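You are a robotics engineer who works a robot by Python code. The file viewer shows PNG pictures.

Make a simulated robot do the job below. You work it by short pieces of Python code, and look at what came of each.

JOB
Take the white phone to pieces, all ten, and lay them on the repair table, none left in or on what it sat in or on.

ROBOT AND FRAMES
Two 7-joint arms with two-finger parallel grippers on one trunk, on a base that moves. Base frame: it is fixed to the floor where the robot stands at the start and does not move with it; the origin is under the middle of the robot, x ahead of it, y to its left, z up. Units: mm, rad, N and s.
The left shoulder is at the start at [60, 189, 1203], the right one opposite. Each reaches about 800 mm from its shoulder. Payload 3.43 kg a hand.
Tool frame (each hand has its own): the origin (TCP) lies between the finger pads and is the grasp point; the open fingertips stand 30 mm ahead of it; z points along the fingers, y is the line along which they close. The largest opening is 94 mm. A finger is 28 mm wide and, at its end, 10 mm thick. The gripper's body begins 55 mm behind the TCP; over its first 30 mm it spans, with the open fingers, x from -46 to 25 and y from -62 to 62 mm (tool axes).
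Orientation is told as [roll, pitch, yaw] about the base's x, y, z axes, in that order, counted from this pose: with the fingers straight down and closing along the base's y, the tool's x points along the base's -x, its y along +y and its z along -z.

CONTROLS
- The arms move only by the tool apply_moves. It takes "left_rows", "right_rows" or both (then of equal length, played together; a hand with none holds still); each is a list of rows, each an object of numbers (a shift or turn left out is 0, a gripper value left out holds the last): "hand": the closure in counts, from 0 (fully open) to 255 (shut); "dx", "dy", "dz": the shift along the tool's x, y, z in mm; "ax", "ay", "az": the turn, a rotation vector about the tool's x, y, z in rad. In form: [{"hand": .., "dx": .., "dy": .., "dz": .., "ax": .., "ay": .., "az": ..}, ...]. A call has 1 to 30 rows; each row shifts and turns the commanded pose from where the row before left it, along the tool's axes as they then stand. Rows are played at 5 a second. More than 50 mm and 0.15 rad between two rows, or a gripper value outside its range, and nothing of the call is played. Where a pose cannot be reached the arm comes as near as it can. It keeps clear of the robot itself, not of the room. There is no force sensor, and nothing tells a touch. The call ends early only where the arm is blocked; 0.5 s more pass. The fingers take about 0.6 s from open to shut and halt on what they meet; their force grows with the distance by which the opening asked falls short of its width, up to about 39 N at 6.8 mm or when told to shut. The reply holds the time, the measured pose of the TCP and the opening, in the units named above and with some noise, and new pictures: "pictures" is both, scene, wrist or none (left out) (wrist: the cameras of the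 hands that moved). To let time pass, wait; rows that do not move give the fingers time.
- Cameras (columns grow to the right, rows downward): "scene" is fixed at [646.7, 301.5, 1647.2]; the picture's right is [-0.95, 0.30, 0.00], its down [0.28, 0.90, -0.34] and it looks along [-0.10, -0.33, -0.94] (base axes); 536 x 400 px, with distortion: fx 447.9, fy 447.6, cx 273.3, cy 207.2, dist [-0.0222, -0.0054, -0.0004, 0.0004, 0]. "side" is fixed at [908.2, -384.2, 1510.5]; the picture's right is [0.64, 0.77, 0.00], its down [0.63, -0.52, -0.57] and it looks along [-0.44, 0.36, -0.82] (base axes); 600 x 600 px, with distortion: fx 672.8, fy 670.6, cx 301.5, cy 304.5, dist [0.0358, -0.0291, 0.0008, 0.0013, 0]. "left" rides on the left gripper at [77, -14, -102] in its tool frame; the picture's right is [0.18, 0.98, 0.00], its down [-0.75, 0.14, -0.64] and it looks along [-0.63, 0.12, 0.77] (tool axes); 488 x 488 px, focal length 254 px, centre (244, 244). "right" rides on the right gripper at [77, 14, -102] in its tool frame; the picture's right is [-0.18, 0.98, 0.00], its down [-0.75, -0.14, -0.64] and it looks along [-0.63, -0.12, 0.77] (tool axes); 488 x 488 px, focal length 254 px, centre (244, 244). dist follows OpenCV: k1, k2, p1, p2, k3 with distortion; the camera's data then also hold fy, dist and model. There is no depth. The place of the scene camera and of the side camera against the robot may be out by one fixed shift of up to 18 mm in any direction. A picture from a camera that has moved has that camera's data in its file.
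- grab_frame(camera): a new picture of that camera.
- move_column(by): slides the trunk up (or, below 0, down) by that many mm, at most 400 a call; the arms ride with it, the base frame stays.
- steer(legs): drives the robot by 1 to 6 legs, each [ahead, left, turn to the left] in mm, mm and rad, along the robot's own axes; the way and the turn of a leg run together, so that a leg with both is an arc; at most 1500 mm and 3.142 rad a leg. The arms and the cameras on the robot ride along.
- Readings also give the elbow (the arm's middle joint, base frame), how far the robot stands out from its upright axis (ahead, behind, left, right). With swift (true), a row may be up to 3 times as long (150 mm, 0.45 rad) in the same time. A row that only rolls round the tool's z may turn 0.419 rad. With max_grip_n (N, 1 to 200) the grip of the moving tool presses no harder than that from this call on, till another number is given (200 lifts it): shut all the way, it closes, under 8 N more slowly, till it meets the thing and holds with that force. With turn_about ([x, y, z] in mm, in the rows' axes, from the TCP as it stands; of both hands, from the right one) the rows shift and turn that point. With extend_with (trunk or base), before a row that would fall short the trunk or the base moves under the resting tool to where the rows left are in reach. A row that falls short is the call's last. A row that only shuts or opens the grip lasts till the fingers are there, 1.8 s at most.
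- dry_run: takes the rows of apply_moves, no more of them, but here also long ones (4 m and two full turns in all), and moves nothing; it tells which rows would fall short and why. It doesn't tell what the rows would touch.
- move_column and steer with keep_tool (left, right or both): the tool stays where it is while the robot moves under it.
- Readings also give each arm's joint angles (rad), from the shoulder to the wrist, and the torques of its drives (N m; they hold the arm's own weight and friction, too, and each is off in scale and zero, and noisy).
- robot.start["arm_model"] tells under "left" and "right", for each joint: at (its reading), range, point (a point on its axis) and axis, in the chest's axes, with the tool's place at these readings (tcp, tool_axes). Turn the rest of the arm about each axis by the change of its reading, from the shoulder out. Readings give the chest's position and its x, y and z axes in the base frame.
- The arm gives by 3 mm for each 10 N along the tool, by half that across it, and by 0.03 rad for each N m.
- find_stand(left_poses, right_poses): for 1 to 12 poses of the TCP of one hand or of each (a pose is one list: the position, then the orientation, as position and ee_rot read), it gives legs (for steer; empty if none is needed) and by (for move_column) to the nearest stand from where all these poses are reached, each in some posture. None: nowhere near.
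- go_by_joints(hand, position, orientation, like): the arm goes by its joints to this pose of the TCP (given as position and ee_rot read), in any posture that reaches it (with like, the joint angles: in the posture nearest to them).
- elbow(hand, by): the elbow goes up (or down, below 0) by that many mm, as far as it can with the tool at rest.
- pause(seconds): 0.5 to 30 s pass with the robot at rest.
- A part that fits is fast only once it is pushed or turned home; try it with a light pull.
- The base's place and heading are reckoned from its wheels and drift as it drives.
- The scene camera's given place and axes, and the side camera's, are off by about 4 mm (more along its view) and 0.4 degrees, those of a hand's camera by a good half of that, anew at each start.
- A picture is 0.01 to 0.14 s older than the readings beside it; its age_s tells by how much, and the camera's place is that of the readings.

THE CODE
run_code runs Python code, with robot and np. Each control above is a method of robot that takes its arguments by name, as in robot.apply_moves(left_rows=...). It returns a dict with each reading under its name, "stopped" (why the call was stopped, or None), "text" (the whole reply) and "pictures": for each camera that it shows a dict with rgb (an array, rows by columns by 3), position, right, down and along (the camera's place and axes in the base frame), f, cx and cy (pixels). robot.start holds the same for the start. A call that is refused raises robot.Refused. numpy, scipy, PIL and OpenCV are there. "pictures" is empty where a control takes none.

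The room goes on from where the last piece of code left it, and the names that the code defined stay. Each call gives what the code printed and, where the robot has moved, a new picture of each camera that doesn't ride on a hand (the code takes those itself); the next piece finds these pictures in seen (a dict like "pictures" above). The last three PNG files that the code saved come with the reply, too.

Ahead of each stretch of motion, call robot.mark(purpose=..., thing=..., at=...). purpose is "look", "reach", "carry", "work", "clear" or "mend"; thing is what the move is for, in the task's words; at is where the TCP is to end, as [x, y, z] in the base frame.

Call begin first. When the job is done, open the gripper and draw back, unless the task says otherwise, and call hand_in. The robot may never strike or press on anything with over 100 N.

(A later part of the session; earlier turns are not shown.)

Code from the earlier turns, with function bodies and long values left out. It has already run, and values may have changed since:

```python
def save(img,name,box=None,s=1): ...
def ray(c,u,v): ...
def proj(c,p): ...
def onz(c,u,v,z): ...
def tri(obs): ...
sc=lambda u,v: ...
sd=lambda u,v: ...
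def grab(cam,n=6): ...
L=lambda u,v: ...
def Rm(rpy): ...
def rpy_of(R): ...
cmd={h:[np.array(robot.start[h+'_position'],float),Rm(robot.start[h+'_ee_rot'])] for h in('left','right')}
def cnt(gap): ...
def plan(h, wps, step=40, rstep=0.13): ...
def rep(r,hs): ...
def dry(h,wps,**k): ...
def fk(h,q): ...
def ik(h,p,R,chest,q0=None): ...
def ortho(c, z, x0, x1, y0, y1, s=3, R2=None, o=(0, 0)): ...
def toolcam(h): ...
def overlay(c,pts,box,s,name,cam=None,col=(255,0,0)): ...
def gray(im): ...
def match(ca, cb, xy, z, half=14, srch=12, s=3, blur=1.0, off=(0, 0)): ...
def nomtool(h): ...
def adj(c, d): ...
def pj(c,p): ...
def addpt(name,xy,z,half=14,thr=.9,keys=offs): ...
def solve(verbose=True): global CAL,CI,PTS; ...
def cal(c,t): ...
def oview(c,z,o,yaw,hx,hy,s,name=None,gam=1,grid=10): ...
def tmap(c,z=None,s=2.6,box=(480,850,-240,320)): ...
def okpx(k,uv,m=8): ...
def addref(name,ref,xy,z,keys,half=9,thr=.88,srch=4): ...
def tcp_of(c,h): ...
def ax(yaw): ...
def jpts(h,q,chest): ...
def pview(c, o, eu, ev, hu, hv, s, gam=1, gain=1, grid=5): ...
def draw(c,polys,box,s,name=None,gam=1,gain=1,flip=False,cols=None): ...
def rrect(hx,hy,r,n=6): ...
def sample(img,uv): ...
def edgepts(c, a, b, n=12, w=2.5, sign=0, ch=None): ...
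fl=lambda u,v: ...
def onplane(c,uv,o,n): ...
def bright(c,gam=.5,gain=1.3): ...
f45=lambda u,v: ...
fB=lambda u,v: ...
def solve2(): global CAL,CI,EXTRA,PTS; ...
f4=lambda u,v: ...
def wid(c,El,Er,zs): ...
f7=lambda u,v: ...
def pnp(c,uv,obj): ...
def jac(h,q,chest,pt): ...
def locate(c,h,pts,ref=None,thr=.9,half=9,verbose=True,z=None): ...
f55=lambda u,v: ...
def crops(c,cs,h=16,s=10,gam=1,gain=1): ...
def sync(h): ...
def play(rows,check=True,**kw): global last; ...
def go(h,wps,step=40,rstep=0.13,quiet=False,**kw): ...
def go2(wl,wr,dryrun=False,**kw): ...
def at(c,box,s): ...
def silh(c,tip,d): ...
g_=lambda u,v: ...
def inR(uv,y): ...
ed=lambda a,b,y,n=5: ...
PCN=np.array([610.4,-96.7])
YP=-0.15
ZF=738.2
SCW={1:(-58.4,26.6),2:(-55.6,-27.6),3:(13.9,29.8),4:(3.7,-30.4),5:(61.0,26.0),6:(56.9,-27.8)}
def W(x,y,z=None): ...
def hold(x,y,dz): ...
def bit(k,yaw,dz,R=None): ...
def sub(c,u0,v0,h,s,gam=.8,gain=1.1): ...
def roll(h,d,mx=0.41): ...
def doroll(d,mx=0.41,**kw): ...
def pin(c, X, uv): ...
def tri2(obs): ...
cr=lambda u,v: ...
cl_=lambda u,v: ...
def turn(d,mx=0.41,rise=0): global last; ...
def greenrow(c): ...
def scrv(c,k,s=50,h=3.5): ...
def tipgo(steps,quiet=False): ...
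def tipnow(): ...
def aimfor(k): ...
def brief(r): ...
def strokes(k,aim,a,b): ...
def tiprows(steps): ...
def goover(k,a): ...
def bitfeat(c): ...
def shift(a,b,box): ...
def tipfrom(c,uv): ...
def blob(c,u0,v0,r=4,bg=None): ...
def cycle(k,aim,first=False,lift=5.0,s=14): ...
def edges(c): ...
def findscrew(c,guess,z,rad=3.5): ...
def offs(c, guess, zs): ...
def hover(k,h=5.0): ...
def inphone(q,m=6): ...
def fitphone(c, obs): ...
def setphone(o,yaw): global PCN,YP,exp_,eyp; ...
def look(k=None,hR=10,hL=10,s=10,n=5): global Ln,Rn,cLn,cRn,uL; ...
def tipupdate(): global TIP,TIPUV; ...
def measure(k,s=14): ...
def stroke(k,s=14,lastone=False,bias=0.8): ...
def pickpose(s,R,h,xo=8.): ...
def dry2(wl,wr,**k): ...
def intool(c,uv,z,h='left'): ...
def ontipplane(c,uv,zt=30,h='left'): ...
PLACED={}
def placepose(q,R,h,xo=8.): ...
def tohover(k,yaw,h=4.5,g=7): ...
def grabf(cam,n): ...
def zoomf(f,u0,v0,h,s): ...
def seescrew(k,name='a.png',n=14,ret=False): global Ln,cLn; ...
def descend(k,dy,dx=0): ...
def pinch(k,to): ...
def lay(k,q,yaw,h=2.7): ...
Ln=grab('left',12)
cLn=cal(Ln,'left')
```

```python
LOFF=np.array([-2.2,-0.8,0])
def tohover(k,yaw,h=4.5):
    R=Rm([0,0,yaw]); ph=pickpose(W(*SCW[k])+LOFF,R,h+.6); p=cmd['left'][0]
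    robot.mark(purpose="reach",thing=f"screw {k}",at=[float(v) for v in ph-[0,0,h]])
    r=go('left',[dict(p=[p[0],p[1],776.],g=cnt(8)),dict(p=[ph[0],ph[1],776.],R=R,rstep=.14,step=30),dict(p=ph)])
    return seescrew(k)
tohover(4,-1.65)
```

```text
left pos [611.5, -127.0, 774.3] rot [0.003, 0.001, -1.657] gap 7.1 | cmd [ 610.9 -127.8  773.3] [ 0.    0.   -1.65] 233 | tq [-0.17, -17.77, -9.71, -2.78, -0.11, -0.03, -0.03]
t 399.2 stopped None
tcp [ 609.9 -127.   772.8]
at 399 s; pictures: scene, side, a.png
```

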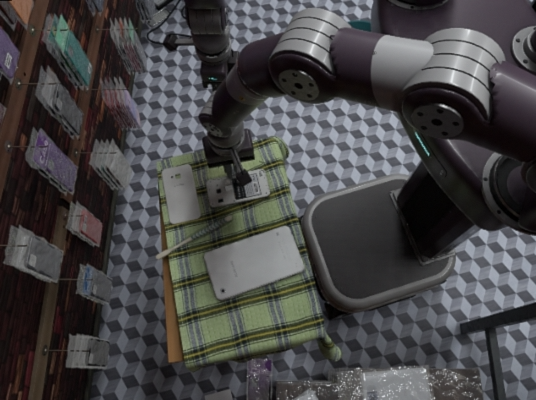

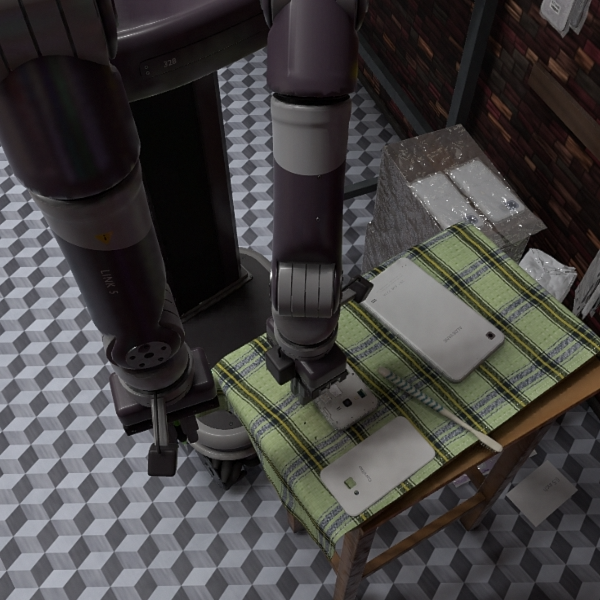

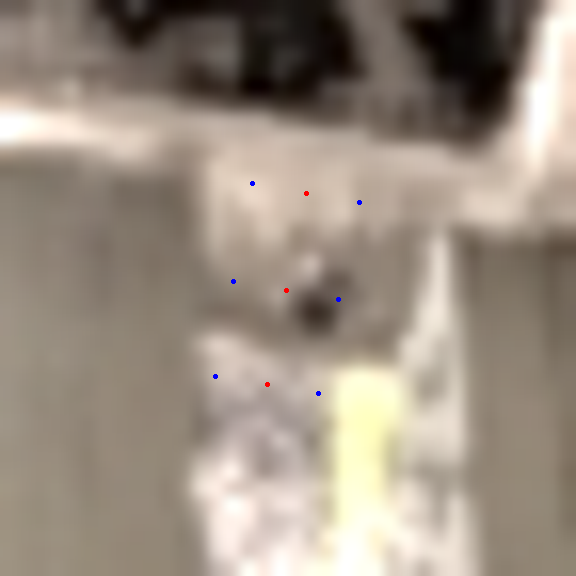

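```python
def descend(k,dy,dx=0,z=768.3):
    p,R=cmd['left']; q=p+dy*R[:,1]+dx*R[:,0]
    r=go('left',[dict(p=q-[0,0,1]),dict(p=np.r_[q[:2],z],n=2)]); seescrew(k)
descend(4,1.1,1.0,768.0)
```

```text
left pos [612.3, -126.1, 768.9] rot [0.003, 0.001, -1.657] gap 7.2 | cmd [ 612.1 -126.9  768. ] [ 0.    0.   -1.65] 233 | tq [0.44, -16.69, -9.06, -2.6, -0.11, -0.1, -0.09]
t 400.2 stopped None
tcp [ 611.7 -126.2  768.9]
at 400 s; pictures: scene, side, a.png
```

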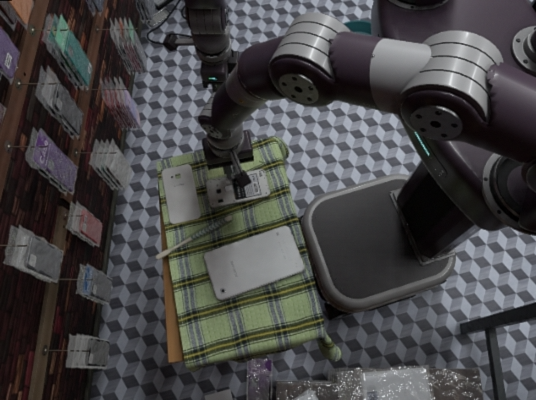

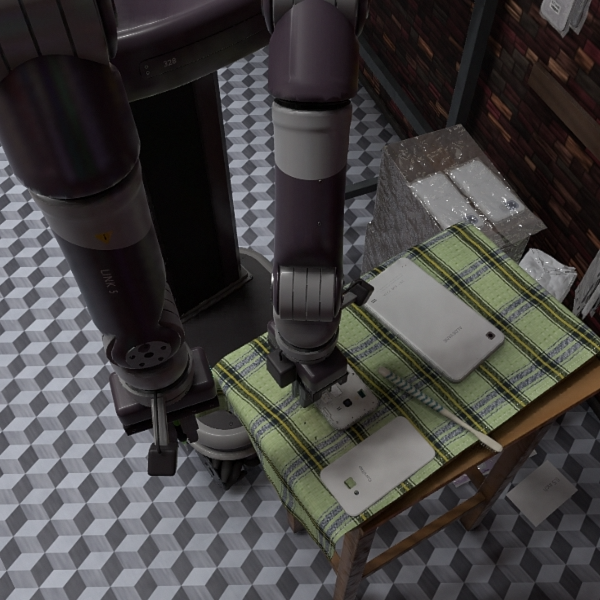

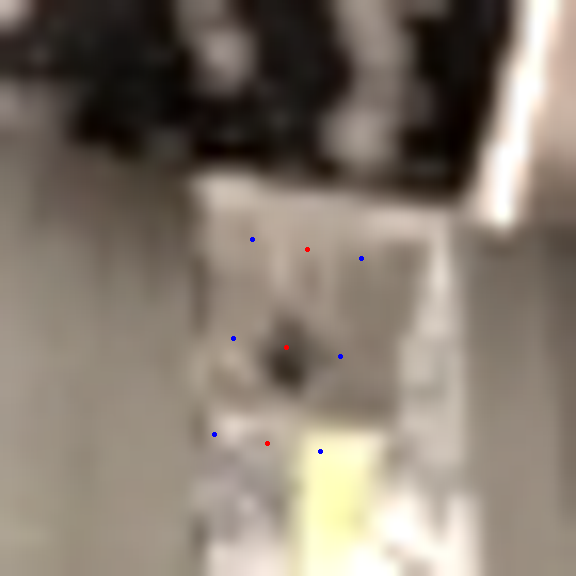

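```python
r=pinch(4,(583,-153))
```

```text
left pos [612.3, -126.0, 768.9] rot [0.004, -0.004, -1.657] gap 1.6 | cmd [ 612.1 -126.9  768. ] [ 0.    0.   -1.65] 255 | tq [0.46, -16.4, -8.34, -2.31, -0.13, -0.09, -0.05]
t 401.7 stopped None
tcp [ 613.1 -127.1  769.5]
left pos [611.4, -126.5, 779.5] rot [0.006, -0.004, -1.657] gap 0.0 | cmd [ 612.1 -126.9  778. ] [ 0.    0.   -1.65] 255 | tq [0.11, -17.28, -9.69, -2.62, -0.09, -0.02, -0.04]
t 403.3 stopped None
tcp [ 610.7 -125.6  777.3]
at 403 s; pictures: scene, side, a.png
```

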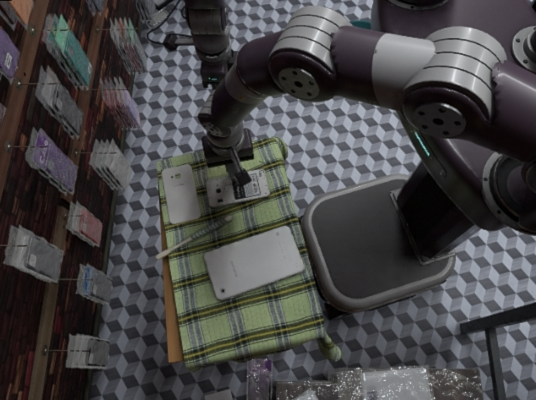

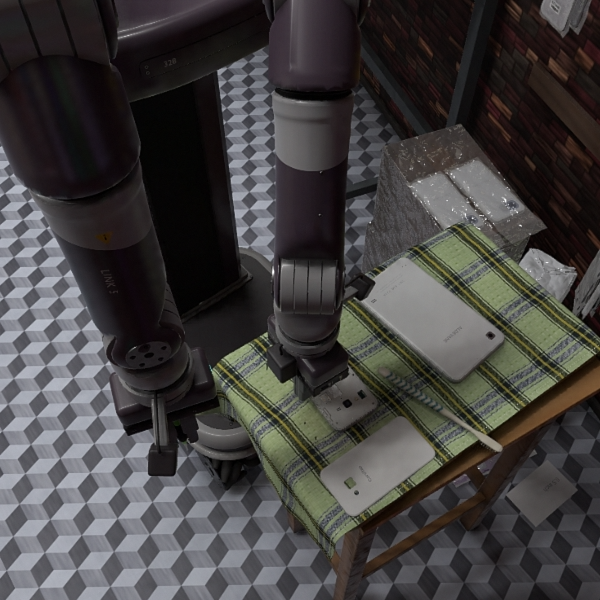

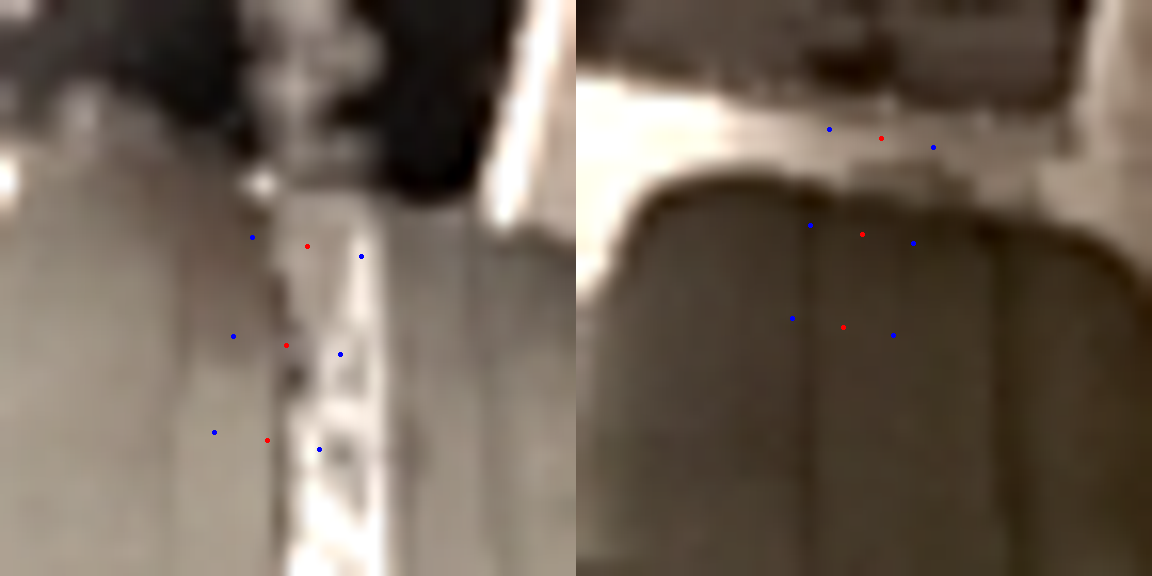

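```python
Ln=grab('left',12); cLn=cal(Ln,'left'); Rn=grab('right',20); cRn=cal(Rn,'right'); S=grab('side',16)
save(bright(Ln,.7,1.2),'a.png',box=(0,0,488,280),s=3)
save(bright(Rn,.7,1.2),'b.png',box=(0,150,180,310),s=7)
save(bright(S,.7,1.2),'c.png',box=(260,340,390,460),s=8)
```

```text
at 403 s; pictures: a.png, b.png, c.png
```

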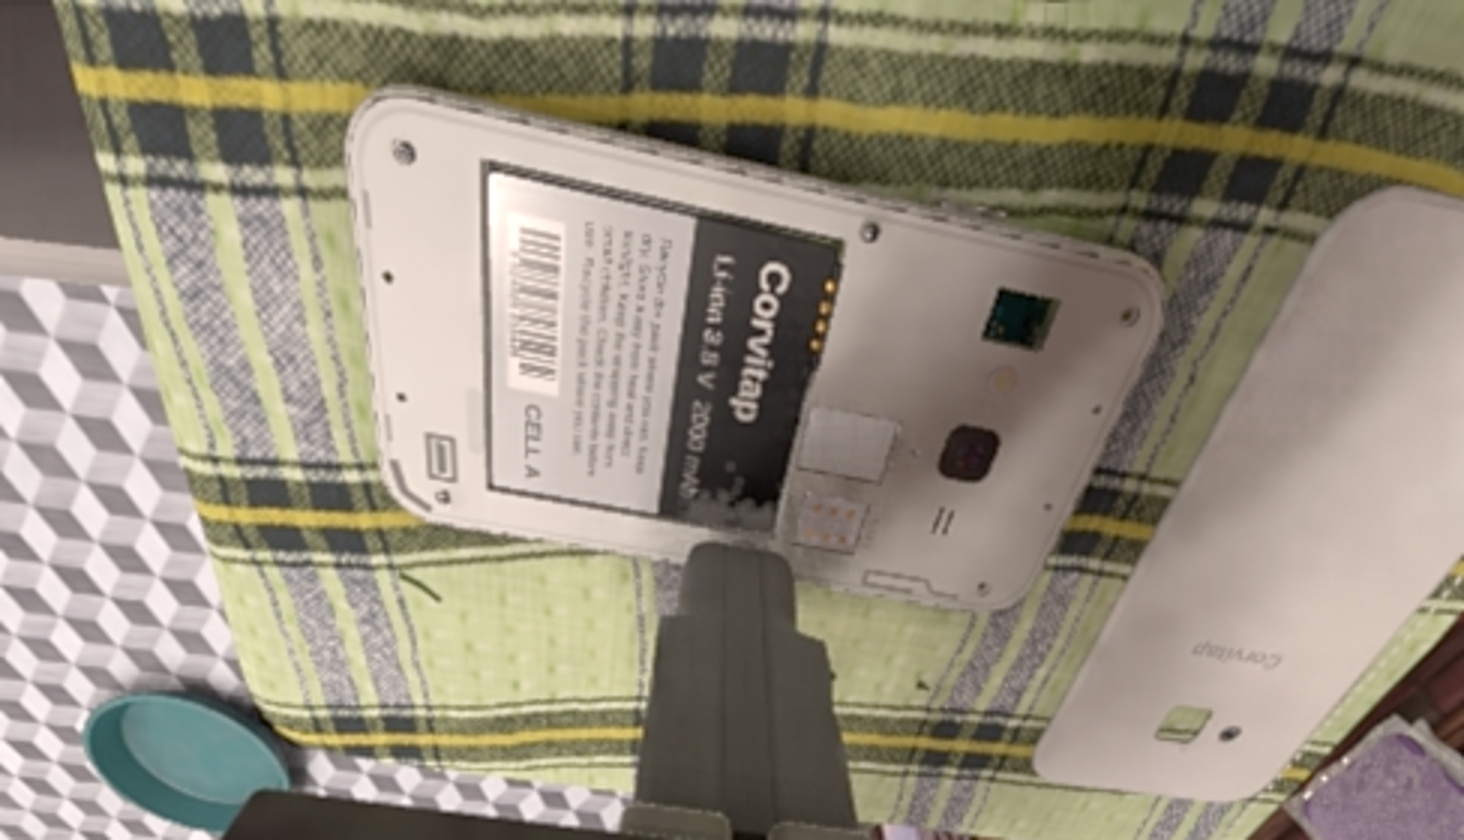

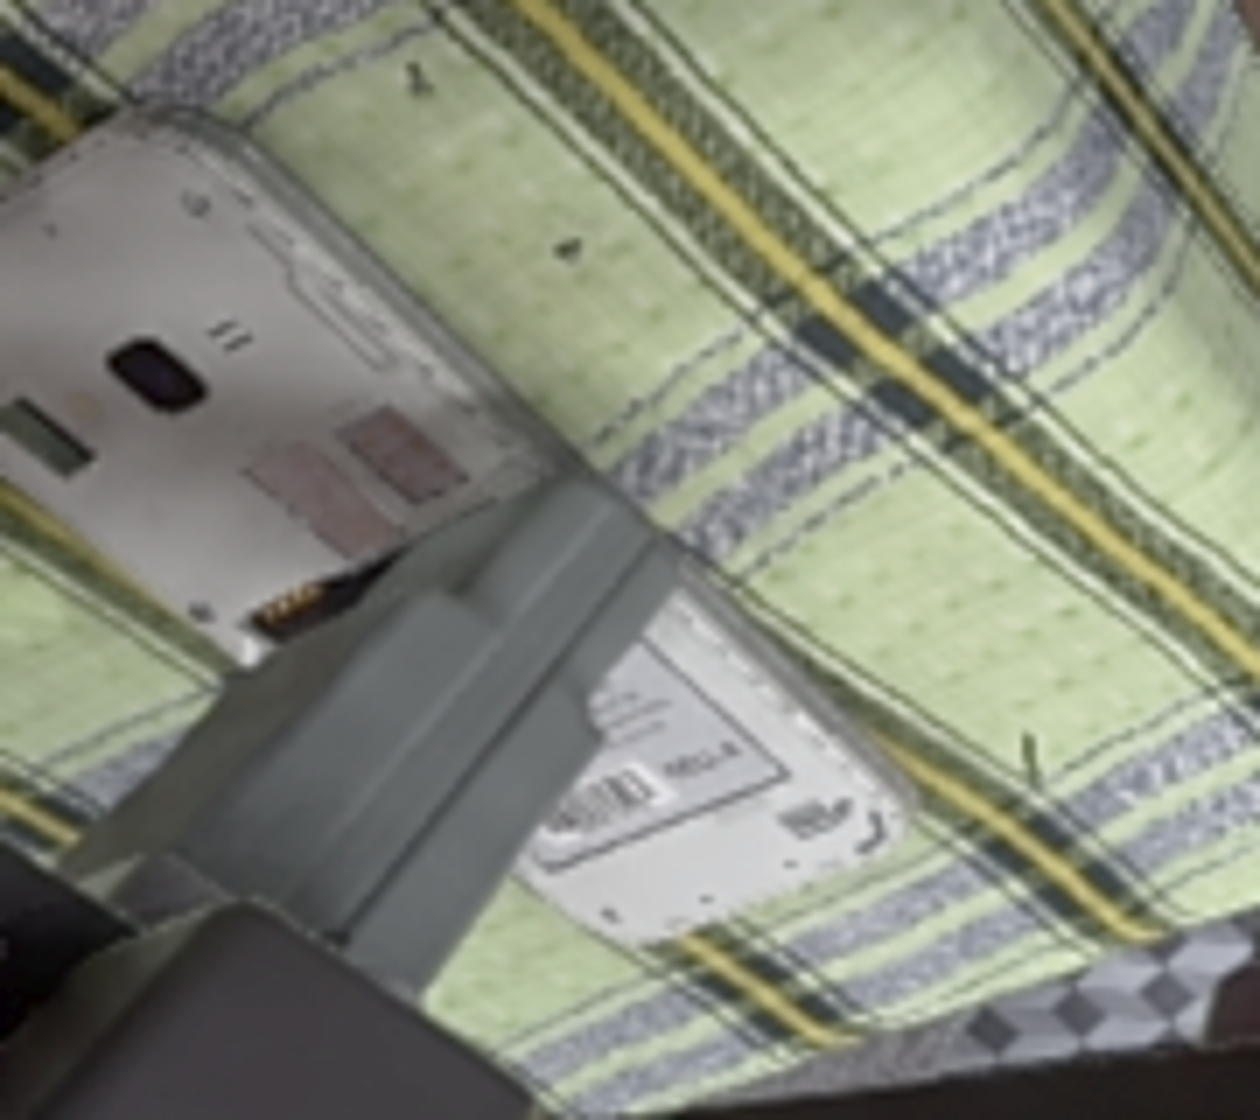

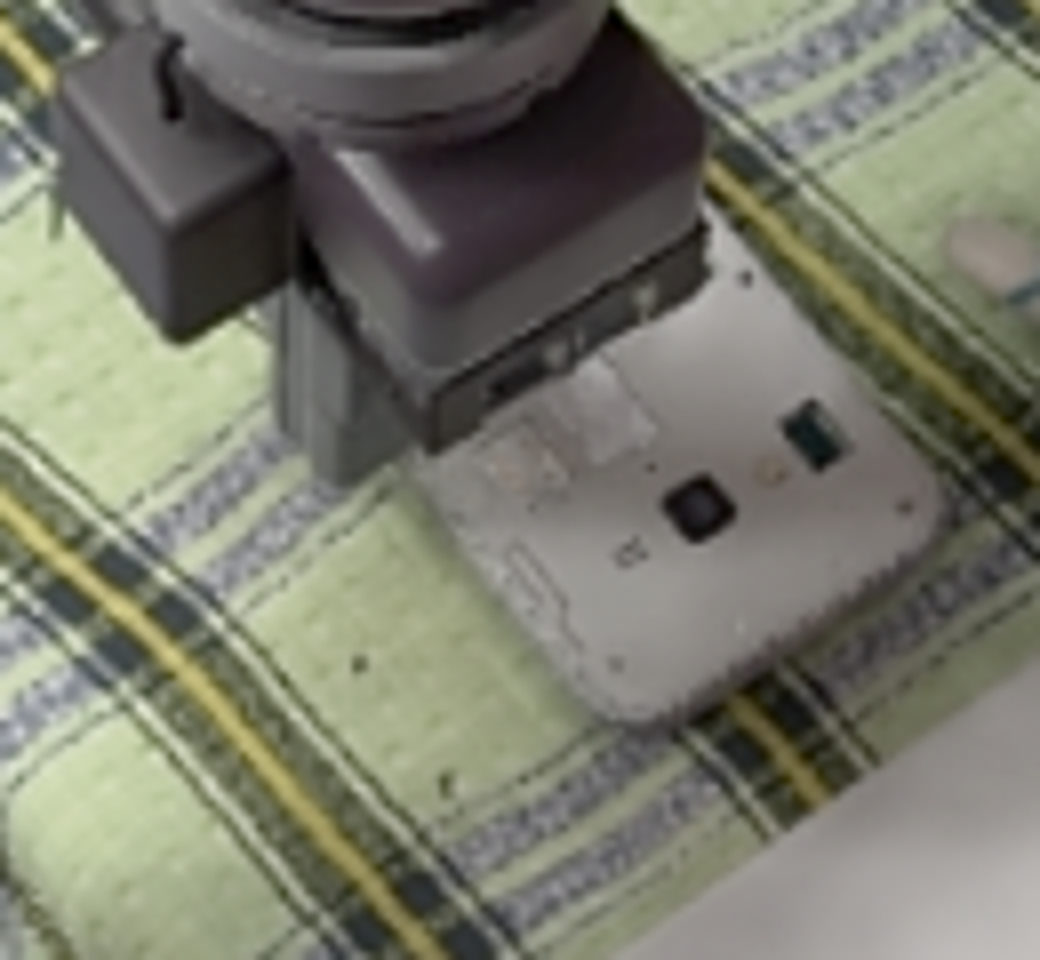

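```python
robot.mark(purpose="mend",thing="screw 4",at=[float(v) for v in cmd['left'][0]])
r=go('left',[dict(g=cnt(9),n=1)])
seescrew(4,n=24)
Ln=grab('left',12); cLn=cal(Ln,'left'); v=oview(cLn,ZF+1.2,PCN,YP,75,45,8,'b.png',gam=.7)
```

```text
left pos [611.6, -127.2, 778.4] rot [0.004, -0.004, -1.657] gap 11.2 | cmd [ 612.1 -126.9  778. ] [ 0.    0.   -1.65] 231 | tq [0.27, -18.11, -9.25, -2.38, -0.06, -0.09, -0.06]
t 404.1 stopped None
tcp [ 610.7 -126.9  778.4]
at 404 s; pictures: scene, side, a.png, b.png
```

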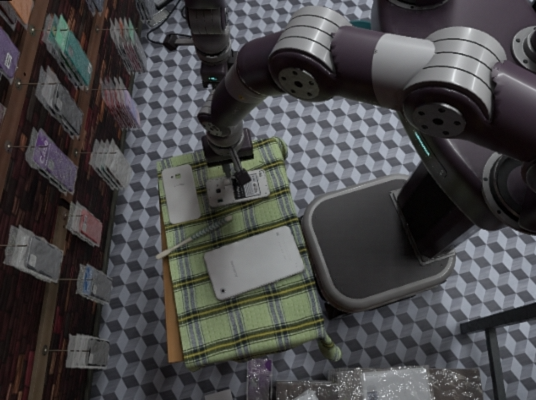

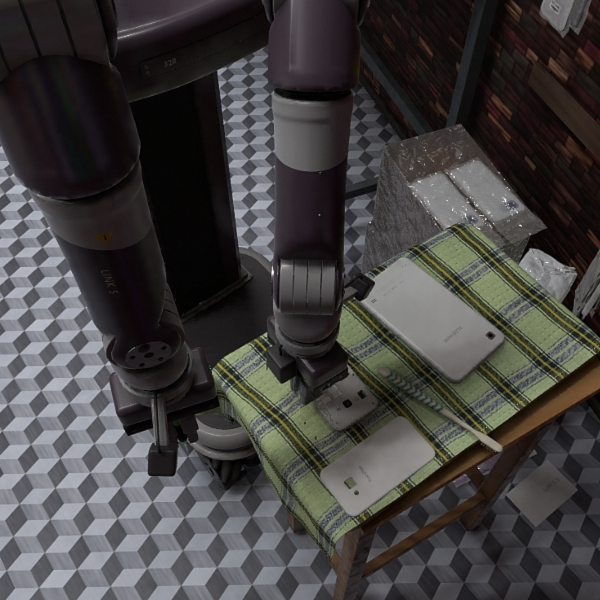

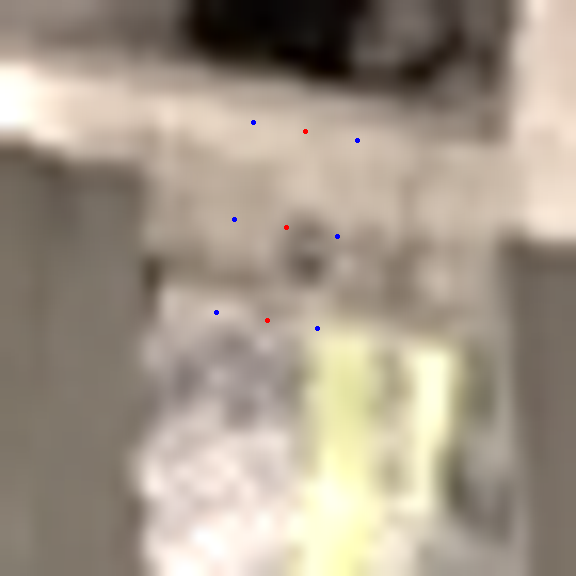

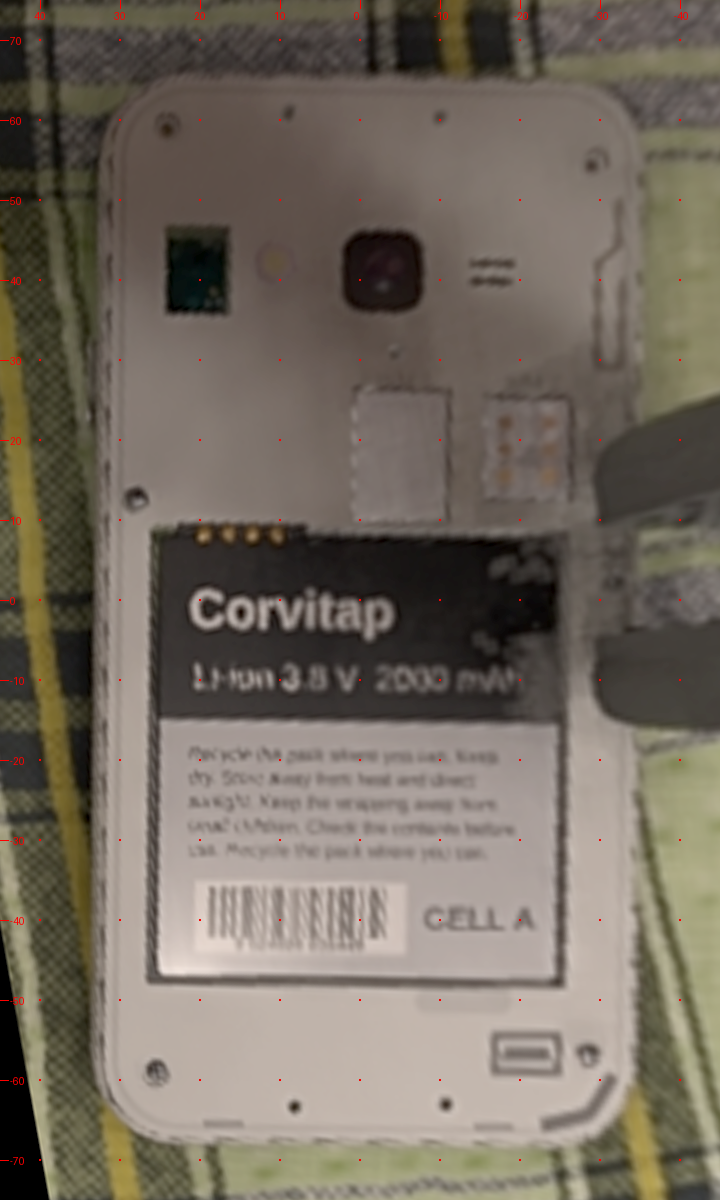

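```python
LOFF=np.array([-1.6,-1.8,0])
def tohover(k,yaw,h=4.5):
    R=Rm([0,0,yaw]); ph=pickpose(W(*SCW[k])+LOFF,R,h+.6); p=cmd['left'][0]
    robot.mark(purpose="reach",thing=f"screw {k}",at=[float(v) for v in ph-[0,0,h]])
    w=[dict(p=[p[0],p[1],776.],g=cnt(8))] if p[2]<775 else []
    r=go('left',w+[dict(p=[ph[0],ph[1],776.],R=R,rstep=.14,step=30,g=cnt(8)),dict(p=ph)])
    return seescrew(k)
tohover(3,-1.65)
```

```text
left pos [626.7, -69.4, 774.0] rot [-0.001, 0.001, -1.658] gap 11.3 | cmd [626.4 -69.6 773.3] [ 0.    0.   -1.65] 233 | tq [0.01, -17.42, -9.05, -2.05, -0.15, -0.03, 0.02]
t 405.5 stopped None
tcp [626.1 -70.7 773.8]
at 406 s; pictures: scene, side, a.png
```

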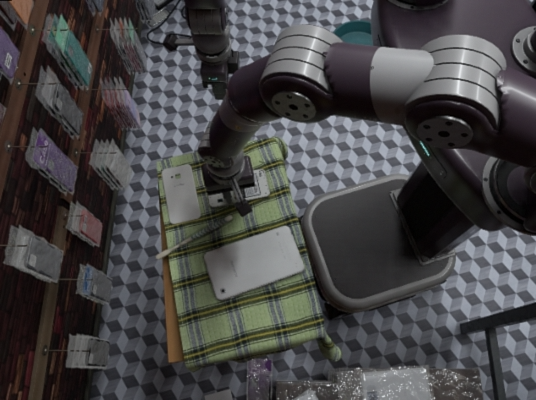

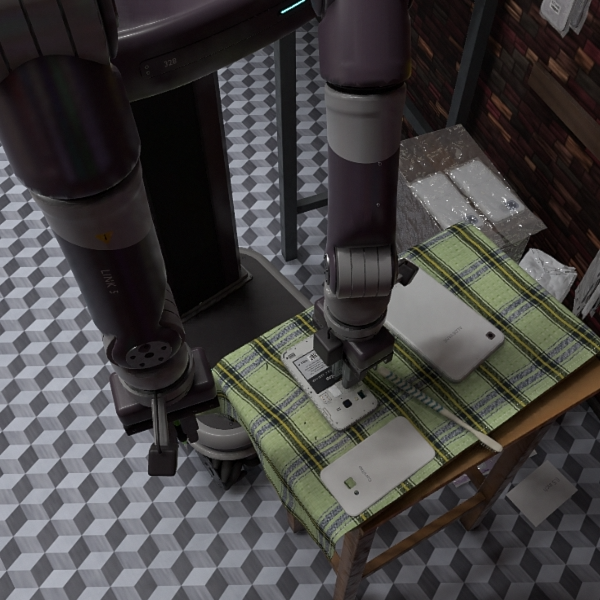

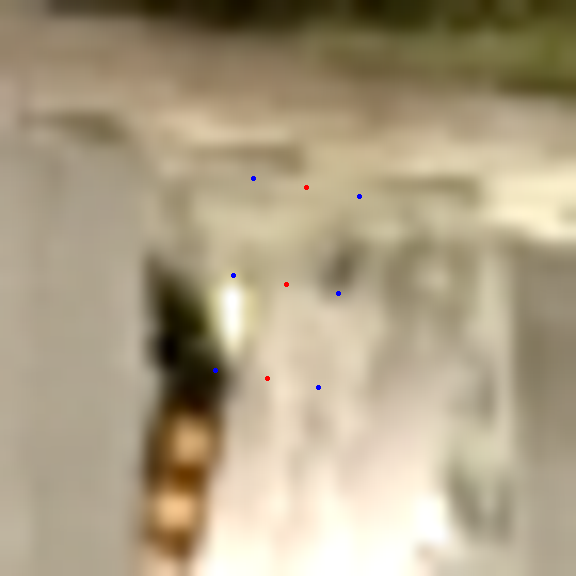

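```python
descend(3,1.1,0.8,767.9)
```

```text
left pos [627.7, -68.5, 768.9] rot [0.001, 0.001, -1.658] gap 9.2 | cmd [627.6 -68.9 767.9] [ 0.    0.   -1.65] 233 | tq [0.32, -16.19, -7.74, -1.72, -0.04, -0.19, -0.04]
t 406.6 stopped None
tcp [627.  -69.9 768.2]
at 407 s; pictures: scene, side, a.png
```

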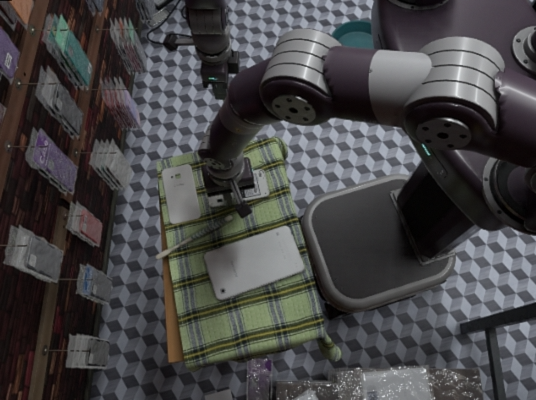

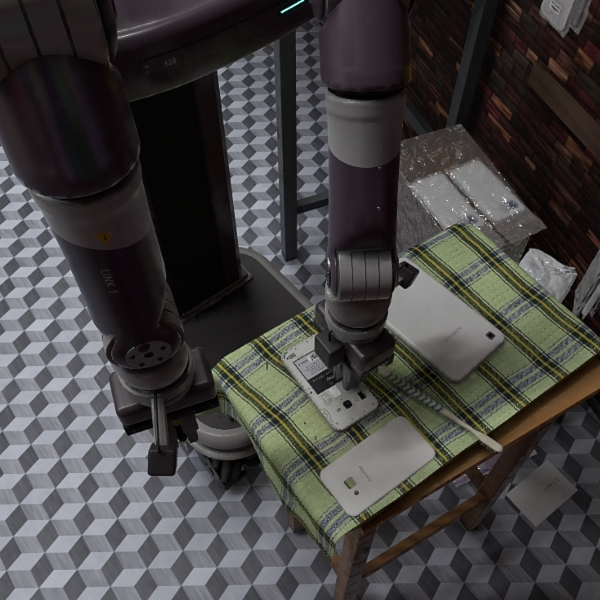

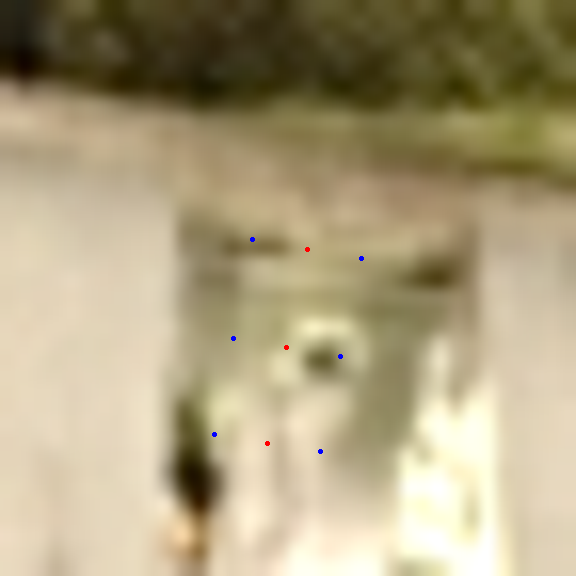

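```python
def pinch(k,to,up=6):
    robot.mark(purpose="carry",thing=f"screw {k}",at=[float(to[0]),float(to[1]),764.])
    r=go('left',[dict(g=255,n=3)],max_grip_n=12)
    a=seescrew(k,ret=True,n=8); p,R=cmd['left']
    r=go('left',[dict(p=p+[0,0,up],n=3)])
    b=seescrew(k,ret=True,n=8); save(np.hstack([a,b]),'a.png'); return r
r=pinch(3,(575,-25))
```

```text
left pos [628.2, -69.2, 768.5] rot [0.001, 0.0, -1.653] gap 1.7 | cmd [627.6 -68.9 767.9] [ 0.    0.   -1.65] 255 | tq [0.25, -16.1, -7.69, -1.53, -0.04, -0.11, -0.11]
t 407.6 stopped None
tcp [627.3 -69.3 768.1]
left pos [628.4, -68.4, 773.4] rot [-0.001, 0.0, -1.653] gap 1.7 | cmd [627.6 -68.9 773.9] [ 0.    0.   -1.65] 255 | tq [-0.02, -17.59, -9.37, -2.43, -0.04, 0.0, 0.01]
t 408.5 stopped None
tcp [627.9 -69.8 773.4]
at 409 s; pictures: scene, side, a.png
```

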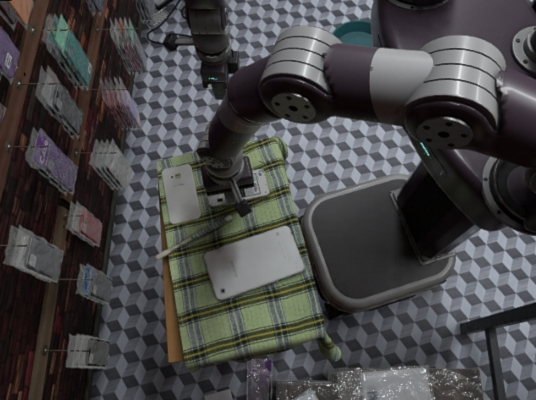

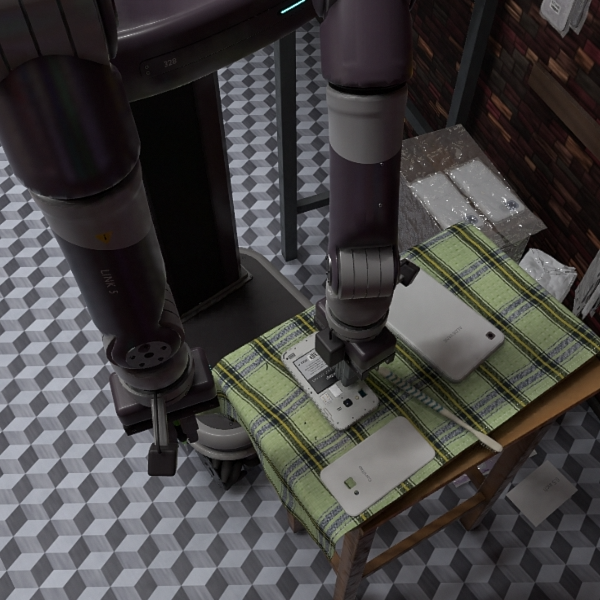

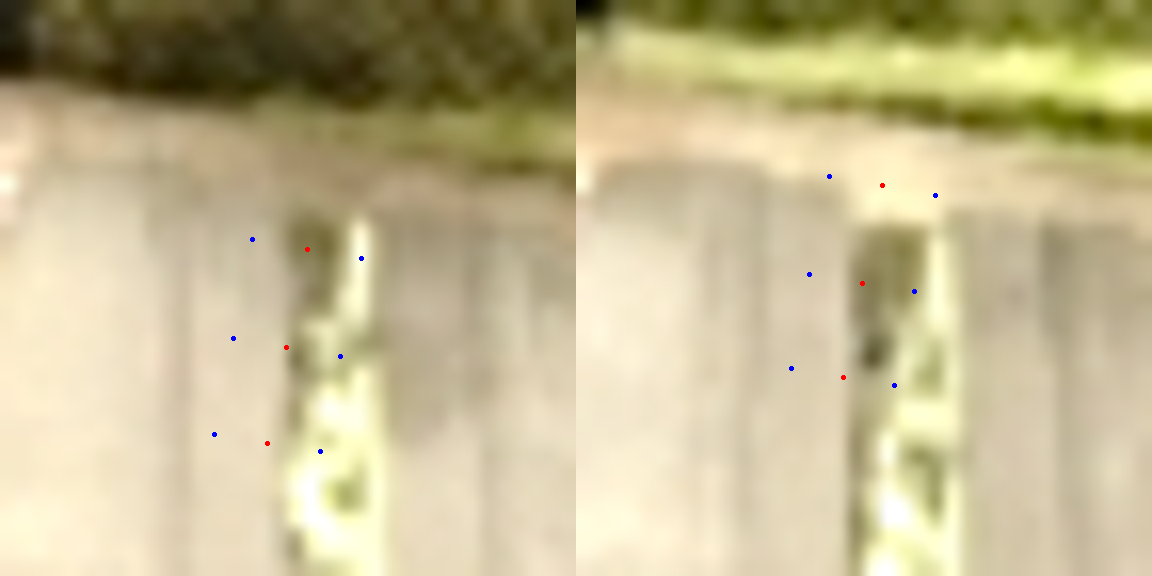

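```python
Ln=grab('left',12); cLn=cal(Ln,'left'); Rn=grab('right',20); cRn=cal(Rn,'right'); S=grab('side',16)
save(bright(Ln,.7,1.2),'a.png',box=(60,100,420,300),s=4)
save(bright(Rn,.7,1.2),'b.png',box=(0,150,180,310),s=6)
save(bright(S,.7,1.2),'c.png',box=(270,325,400,445),s=8)
```

```text
at 409 s; pictures: a.png, b.png, c.png
```

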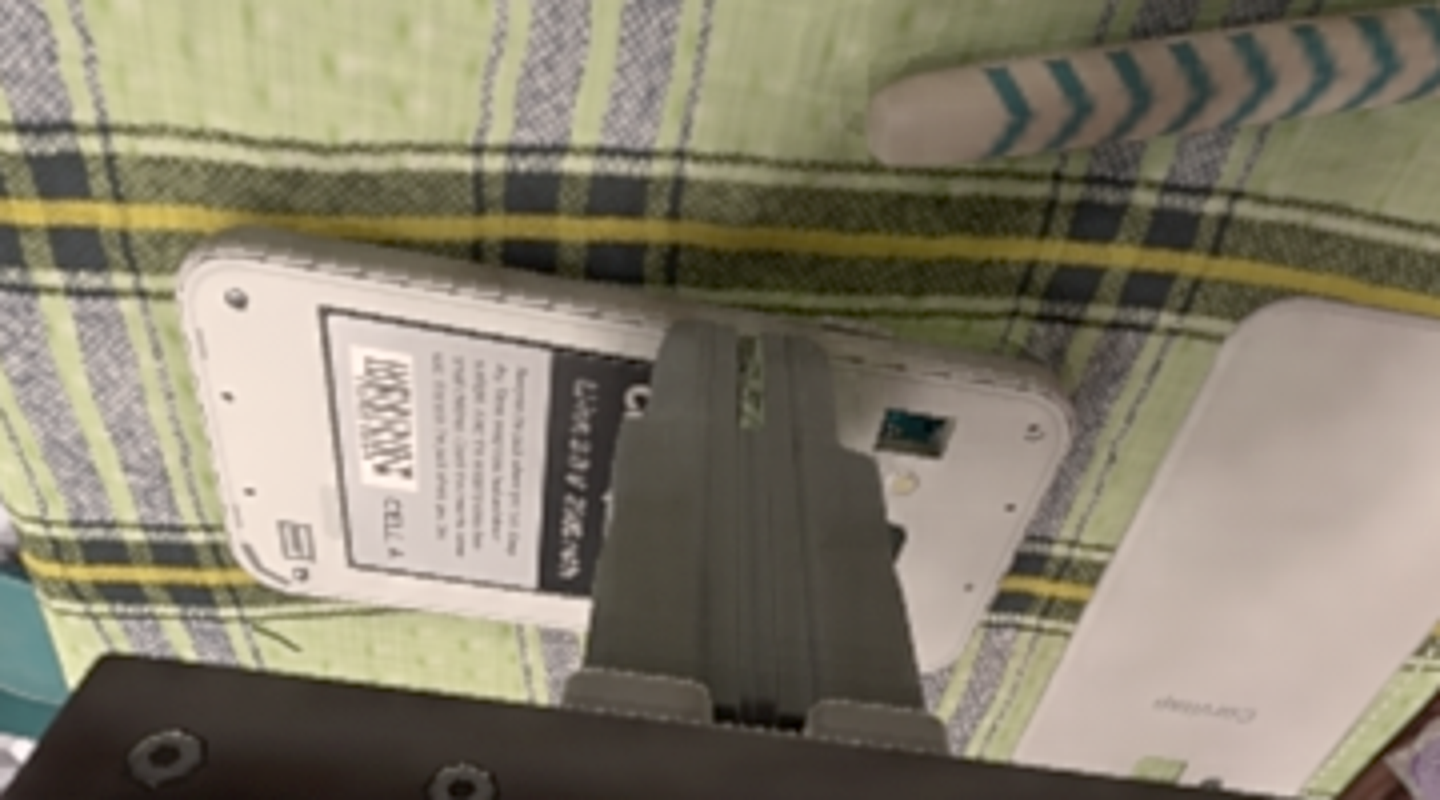

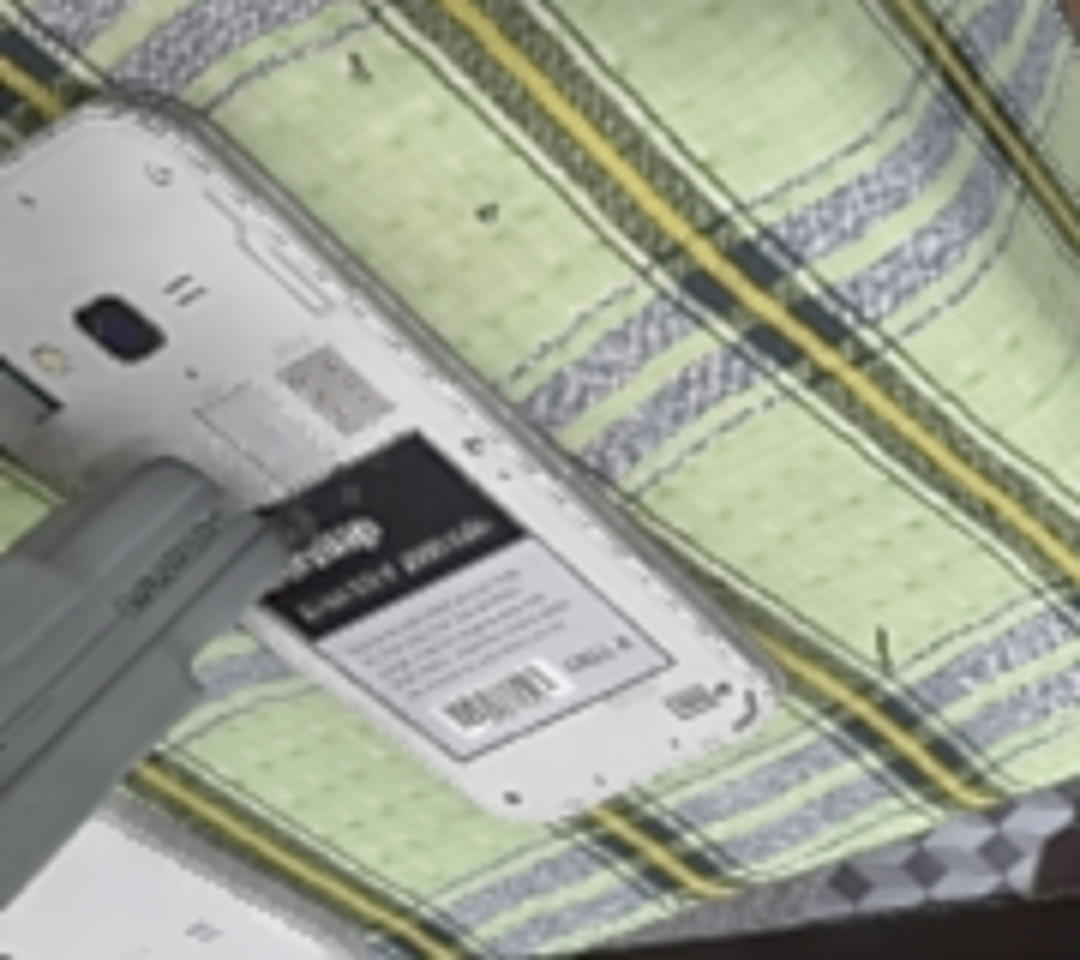

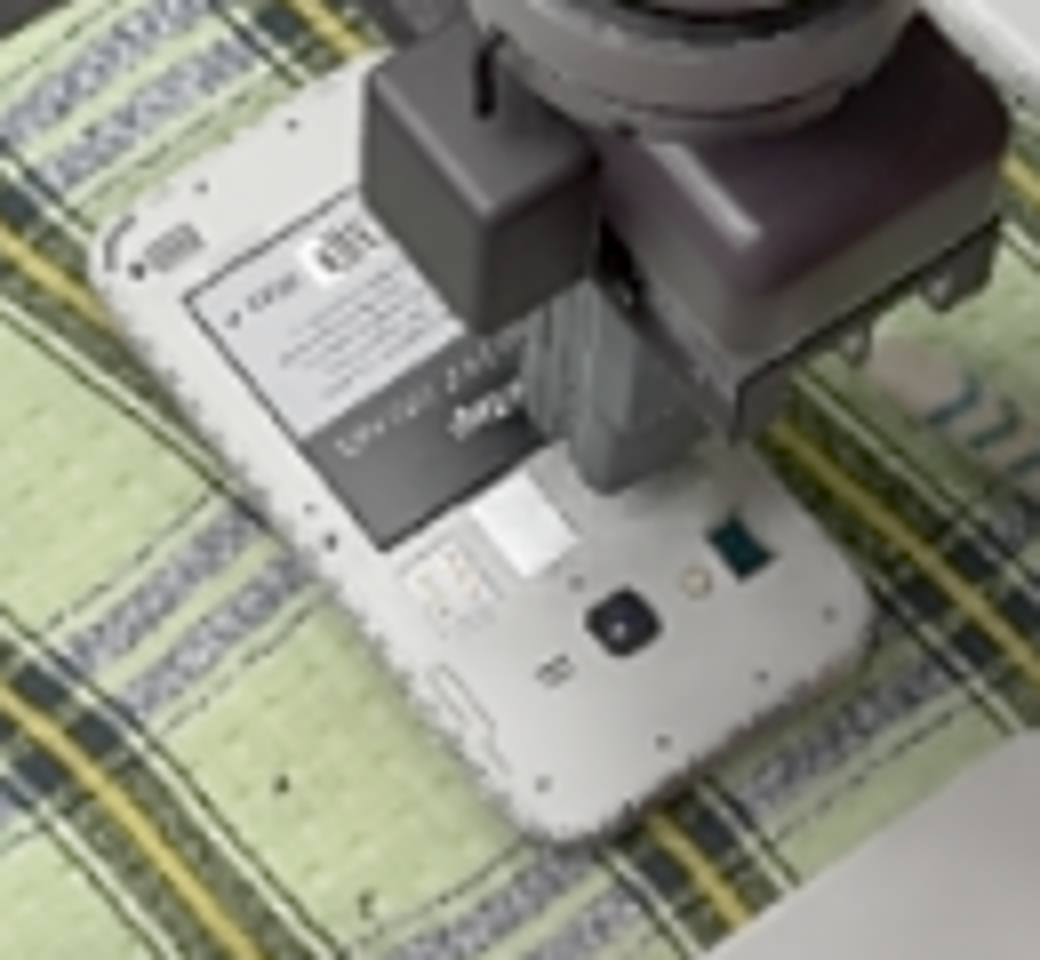

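```python
p,R=cmd['left']
robot.mark(purpose="mend",thing="the white phone, lifted by screw 3",at=[float(p[0]),float(p[1]),768.6])
r=go('left',[dict(p=np.r_[p[:2],768.6],n=3),dict(g=cnt(8),n=3)])
LOFF=np.array([-1.6,-1.8,0])
tohover(2,-1.45)
v=oview(cLn,ZF+1.2,PCN,YP,75,45,8,'b.png',gam=.7)
```

```text
left pos [628.1, -69.1, 769.6] rot [0.002, 0.0, -1.653] gap 7.7 | cmd [627.6 -68.9 768.6] [ 0.    0.   -1.65] 233 | tq [-0.22, -17.54, -8.91, -2.23, -0.17, -0.07, 0.03]
t 409.8 stopped None
left pos [554.2, -119.1, 772.2] rot [0.005, -0.001, -1.457] gap 7.7 | cmd [ 554.2 -121.4  773.3] [ 0.    0.   -1.45] 233 | tq [0.25, -17.01, -8.57, -1.65, 0.04, -0.07, -0.05]
t 411.4 stopped None
tcp [ 553.5 -119.1  772.1]
at 411 s; pictures: scene, side, a.png, b.png
```

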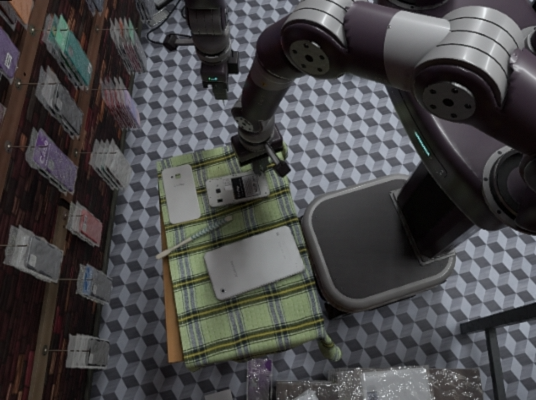

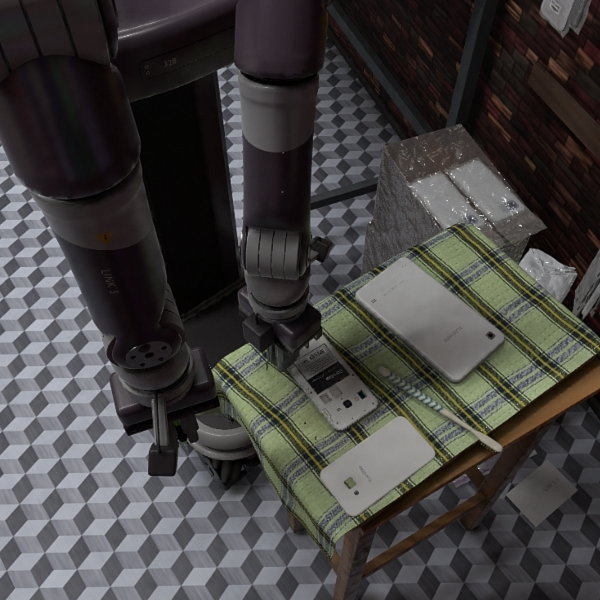

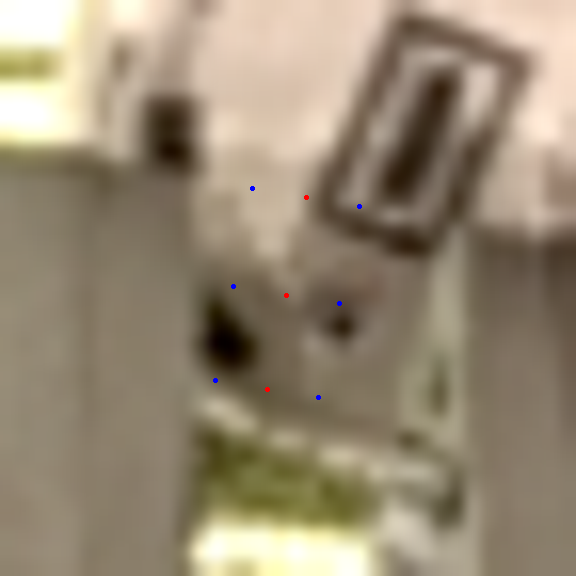

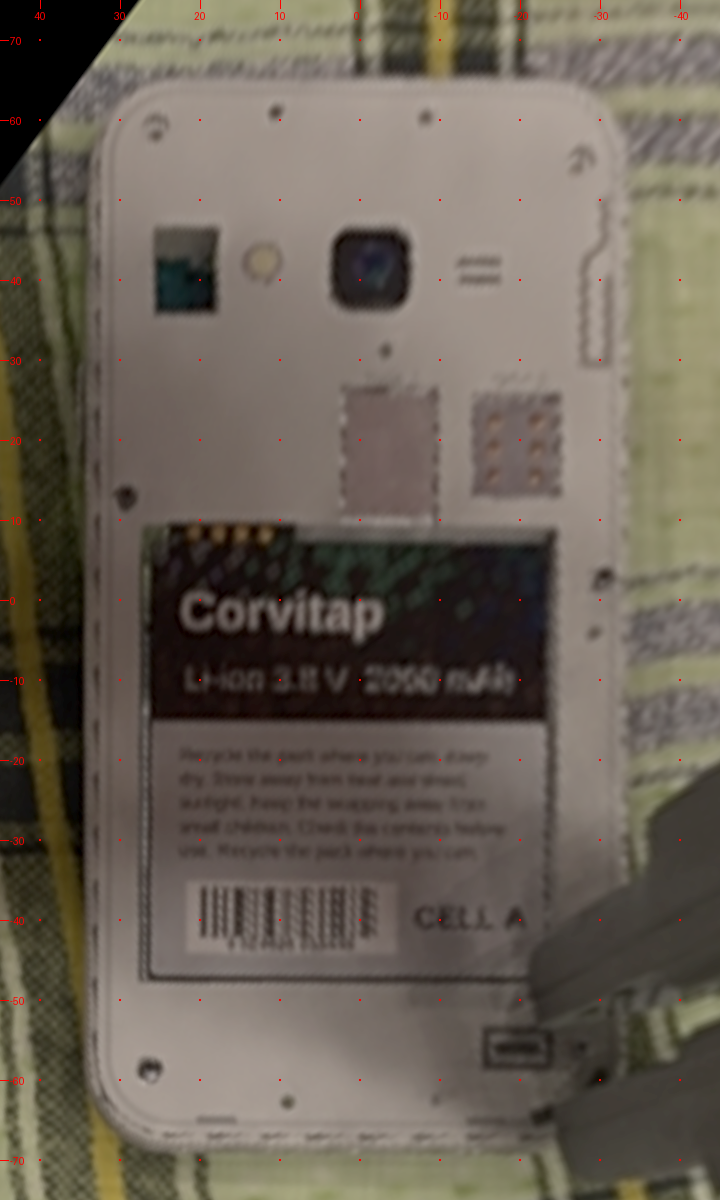

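```python
descend(2,1.8,0.,768.2)
```

```text
left pos [555.4, -119.8, 768.8] rot [0.005, -0.001, -1.451] gap 7.7 | cmd [ 556.  -121.1  768.2] [ 0.    0.   -1.45] 233 | tq [-0.09, -15.76, -8.37, -1.92, -0.08, -0.03, 0.02]
t 412.3 stopped None
tcp [ 555.7 -120.4  768.9]
at 412 s; pictures: scene, side, a.png
```

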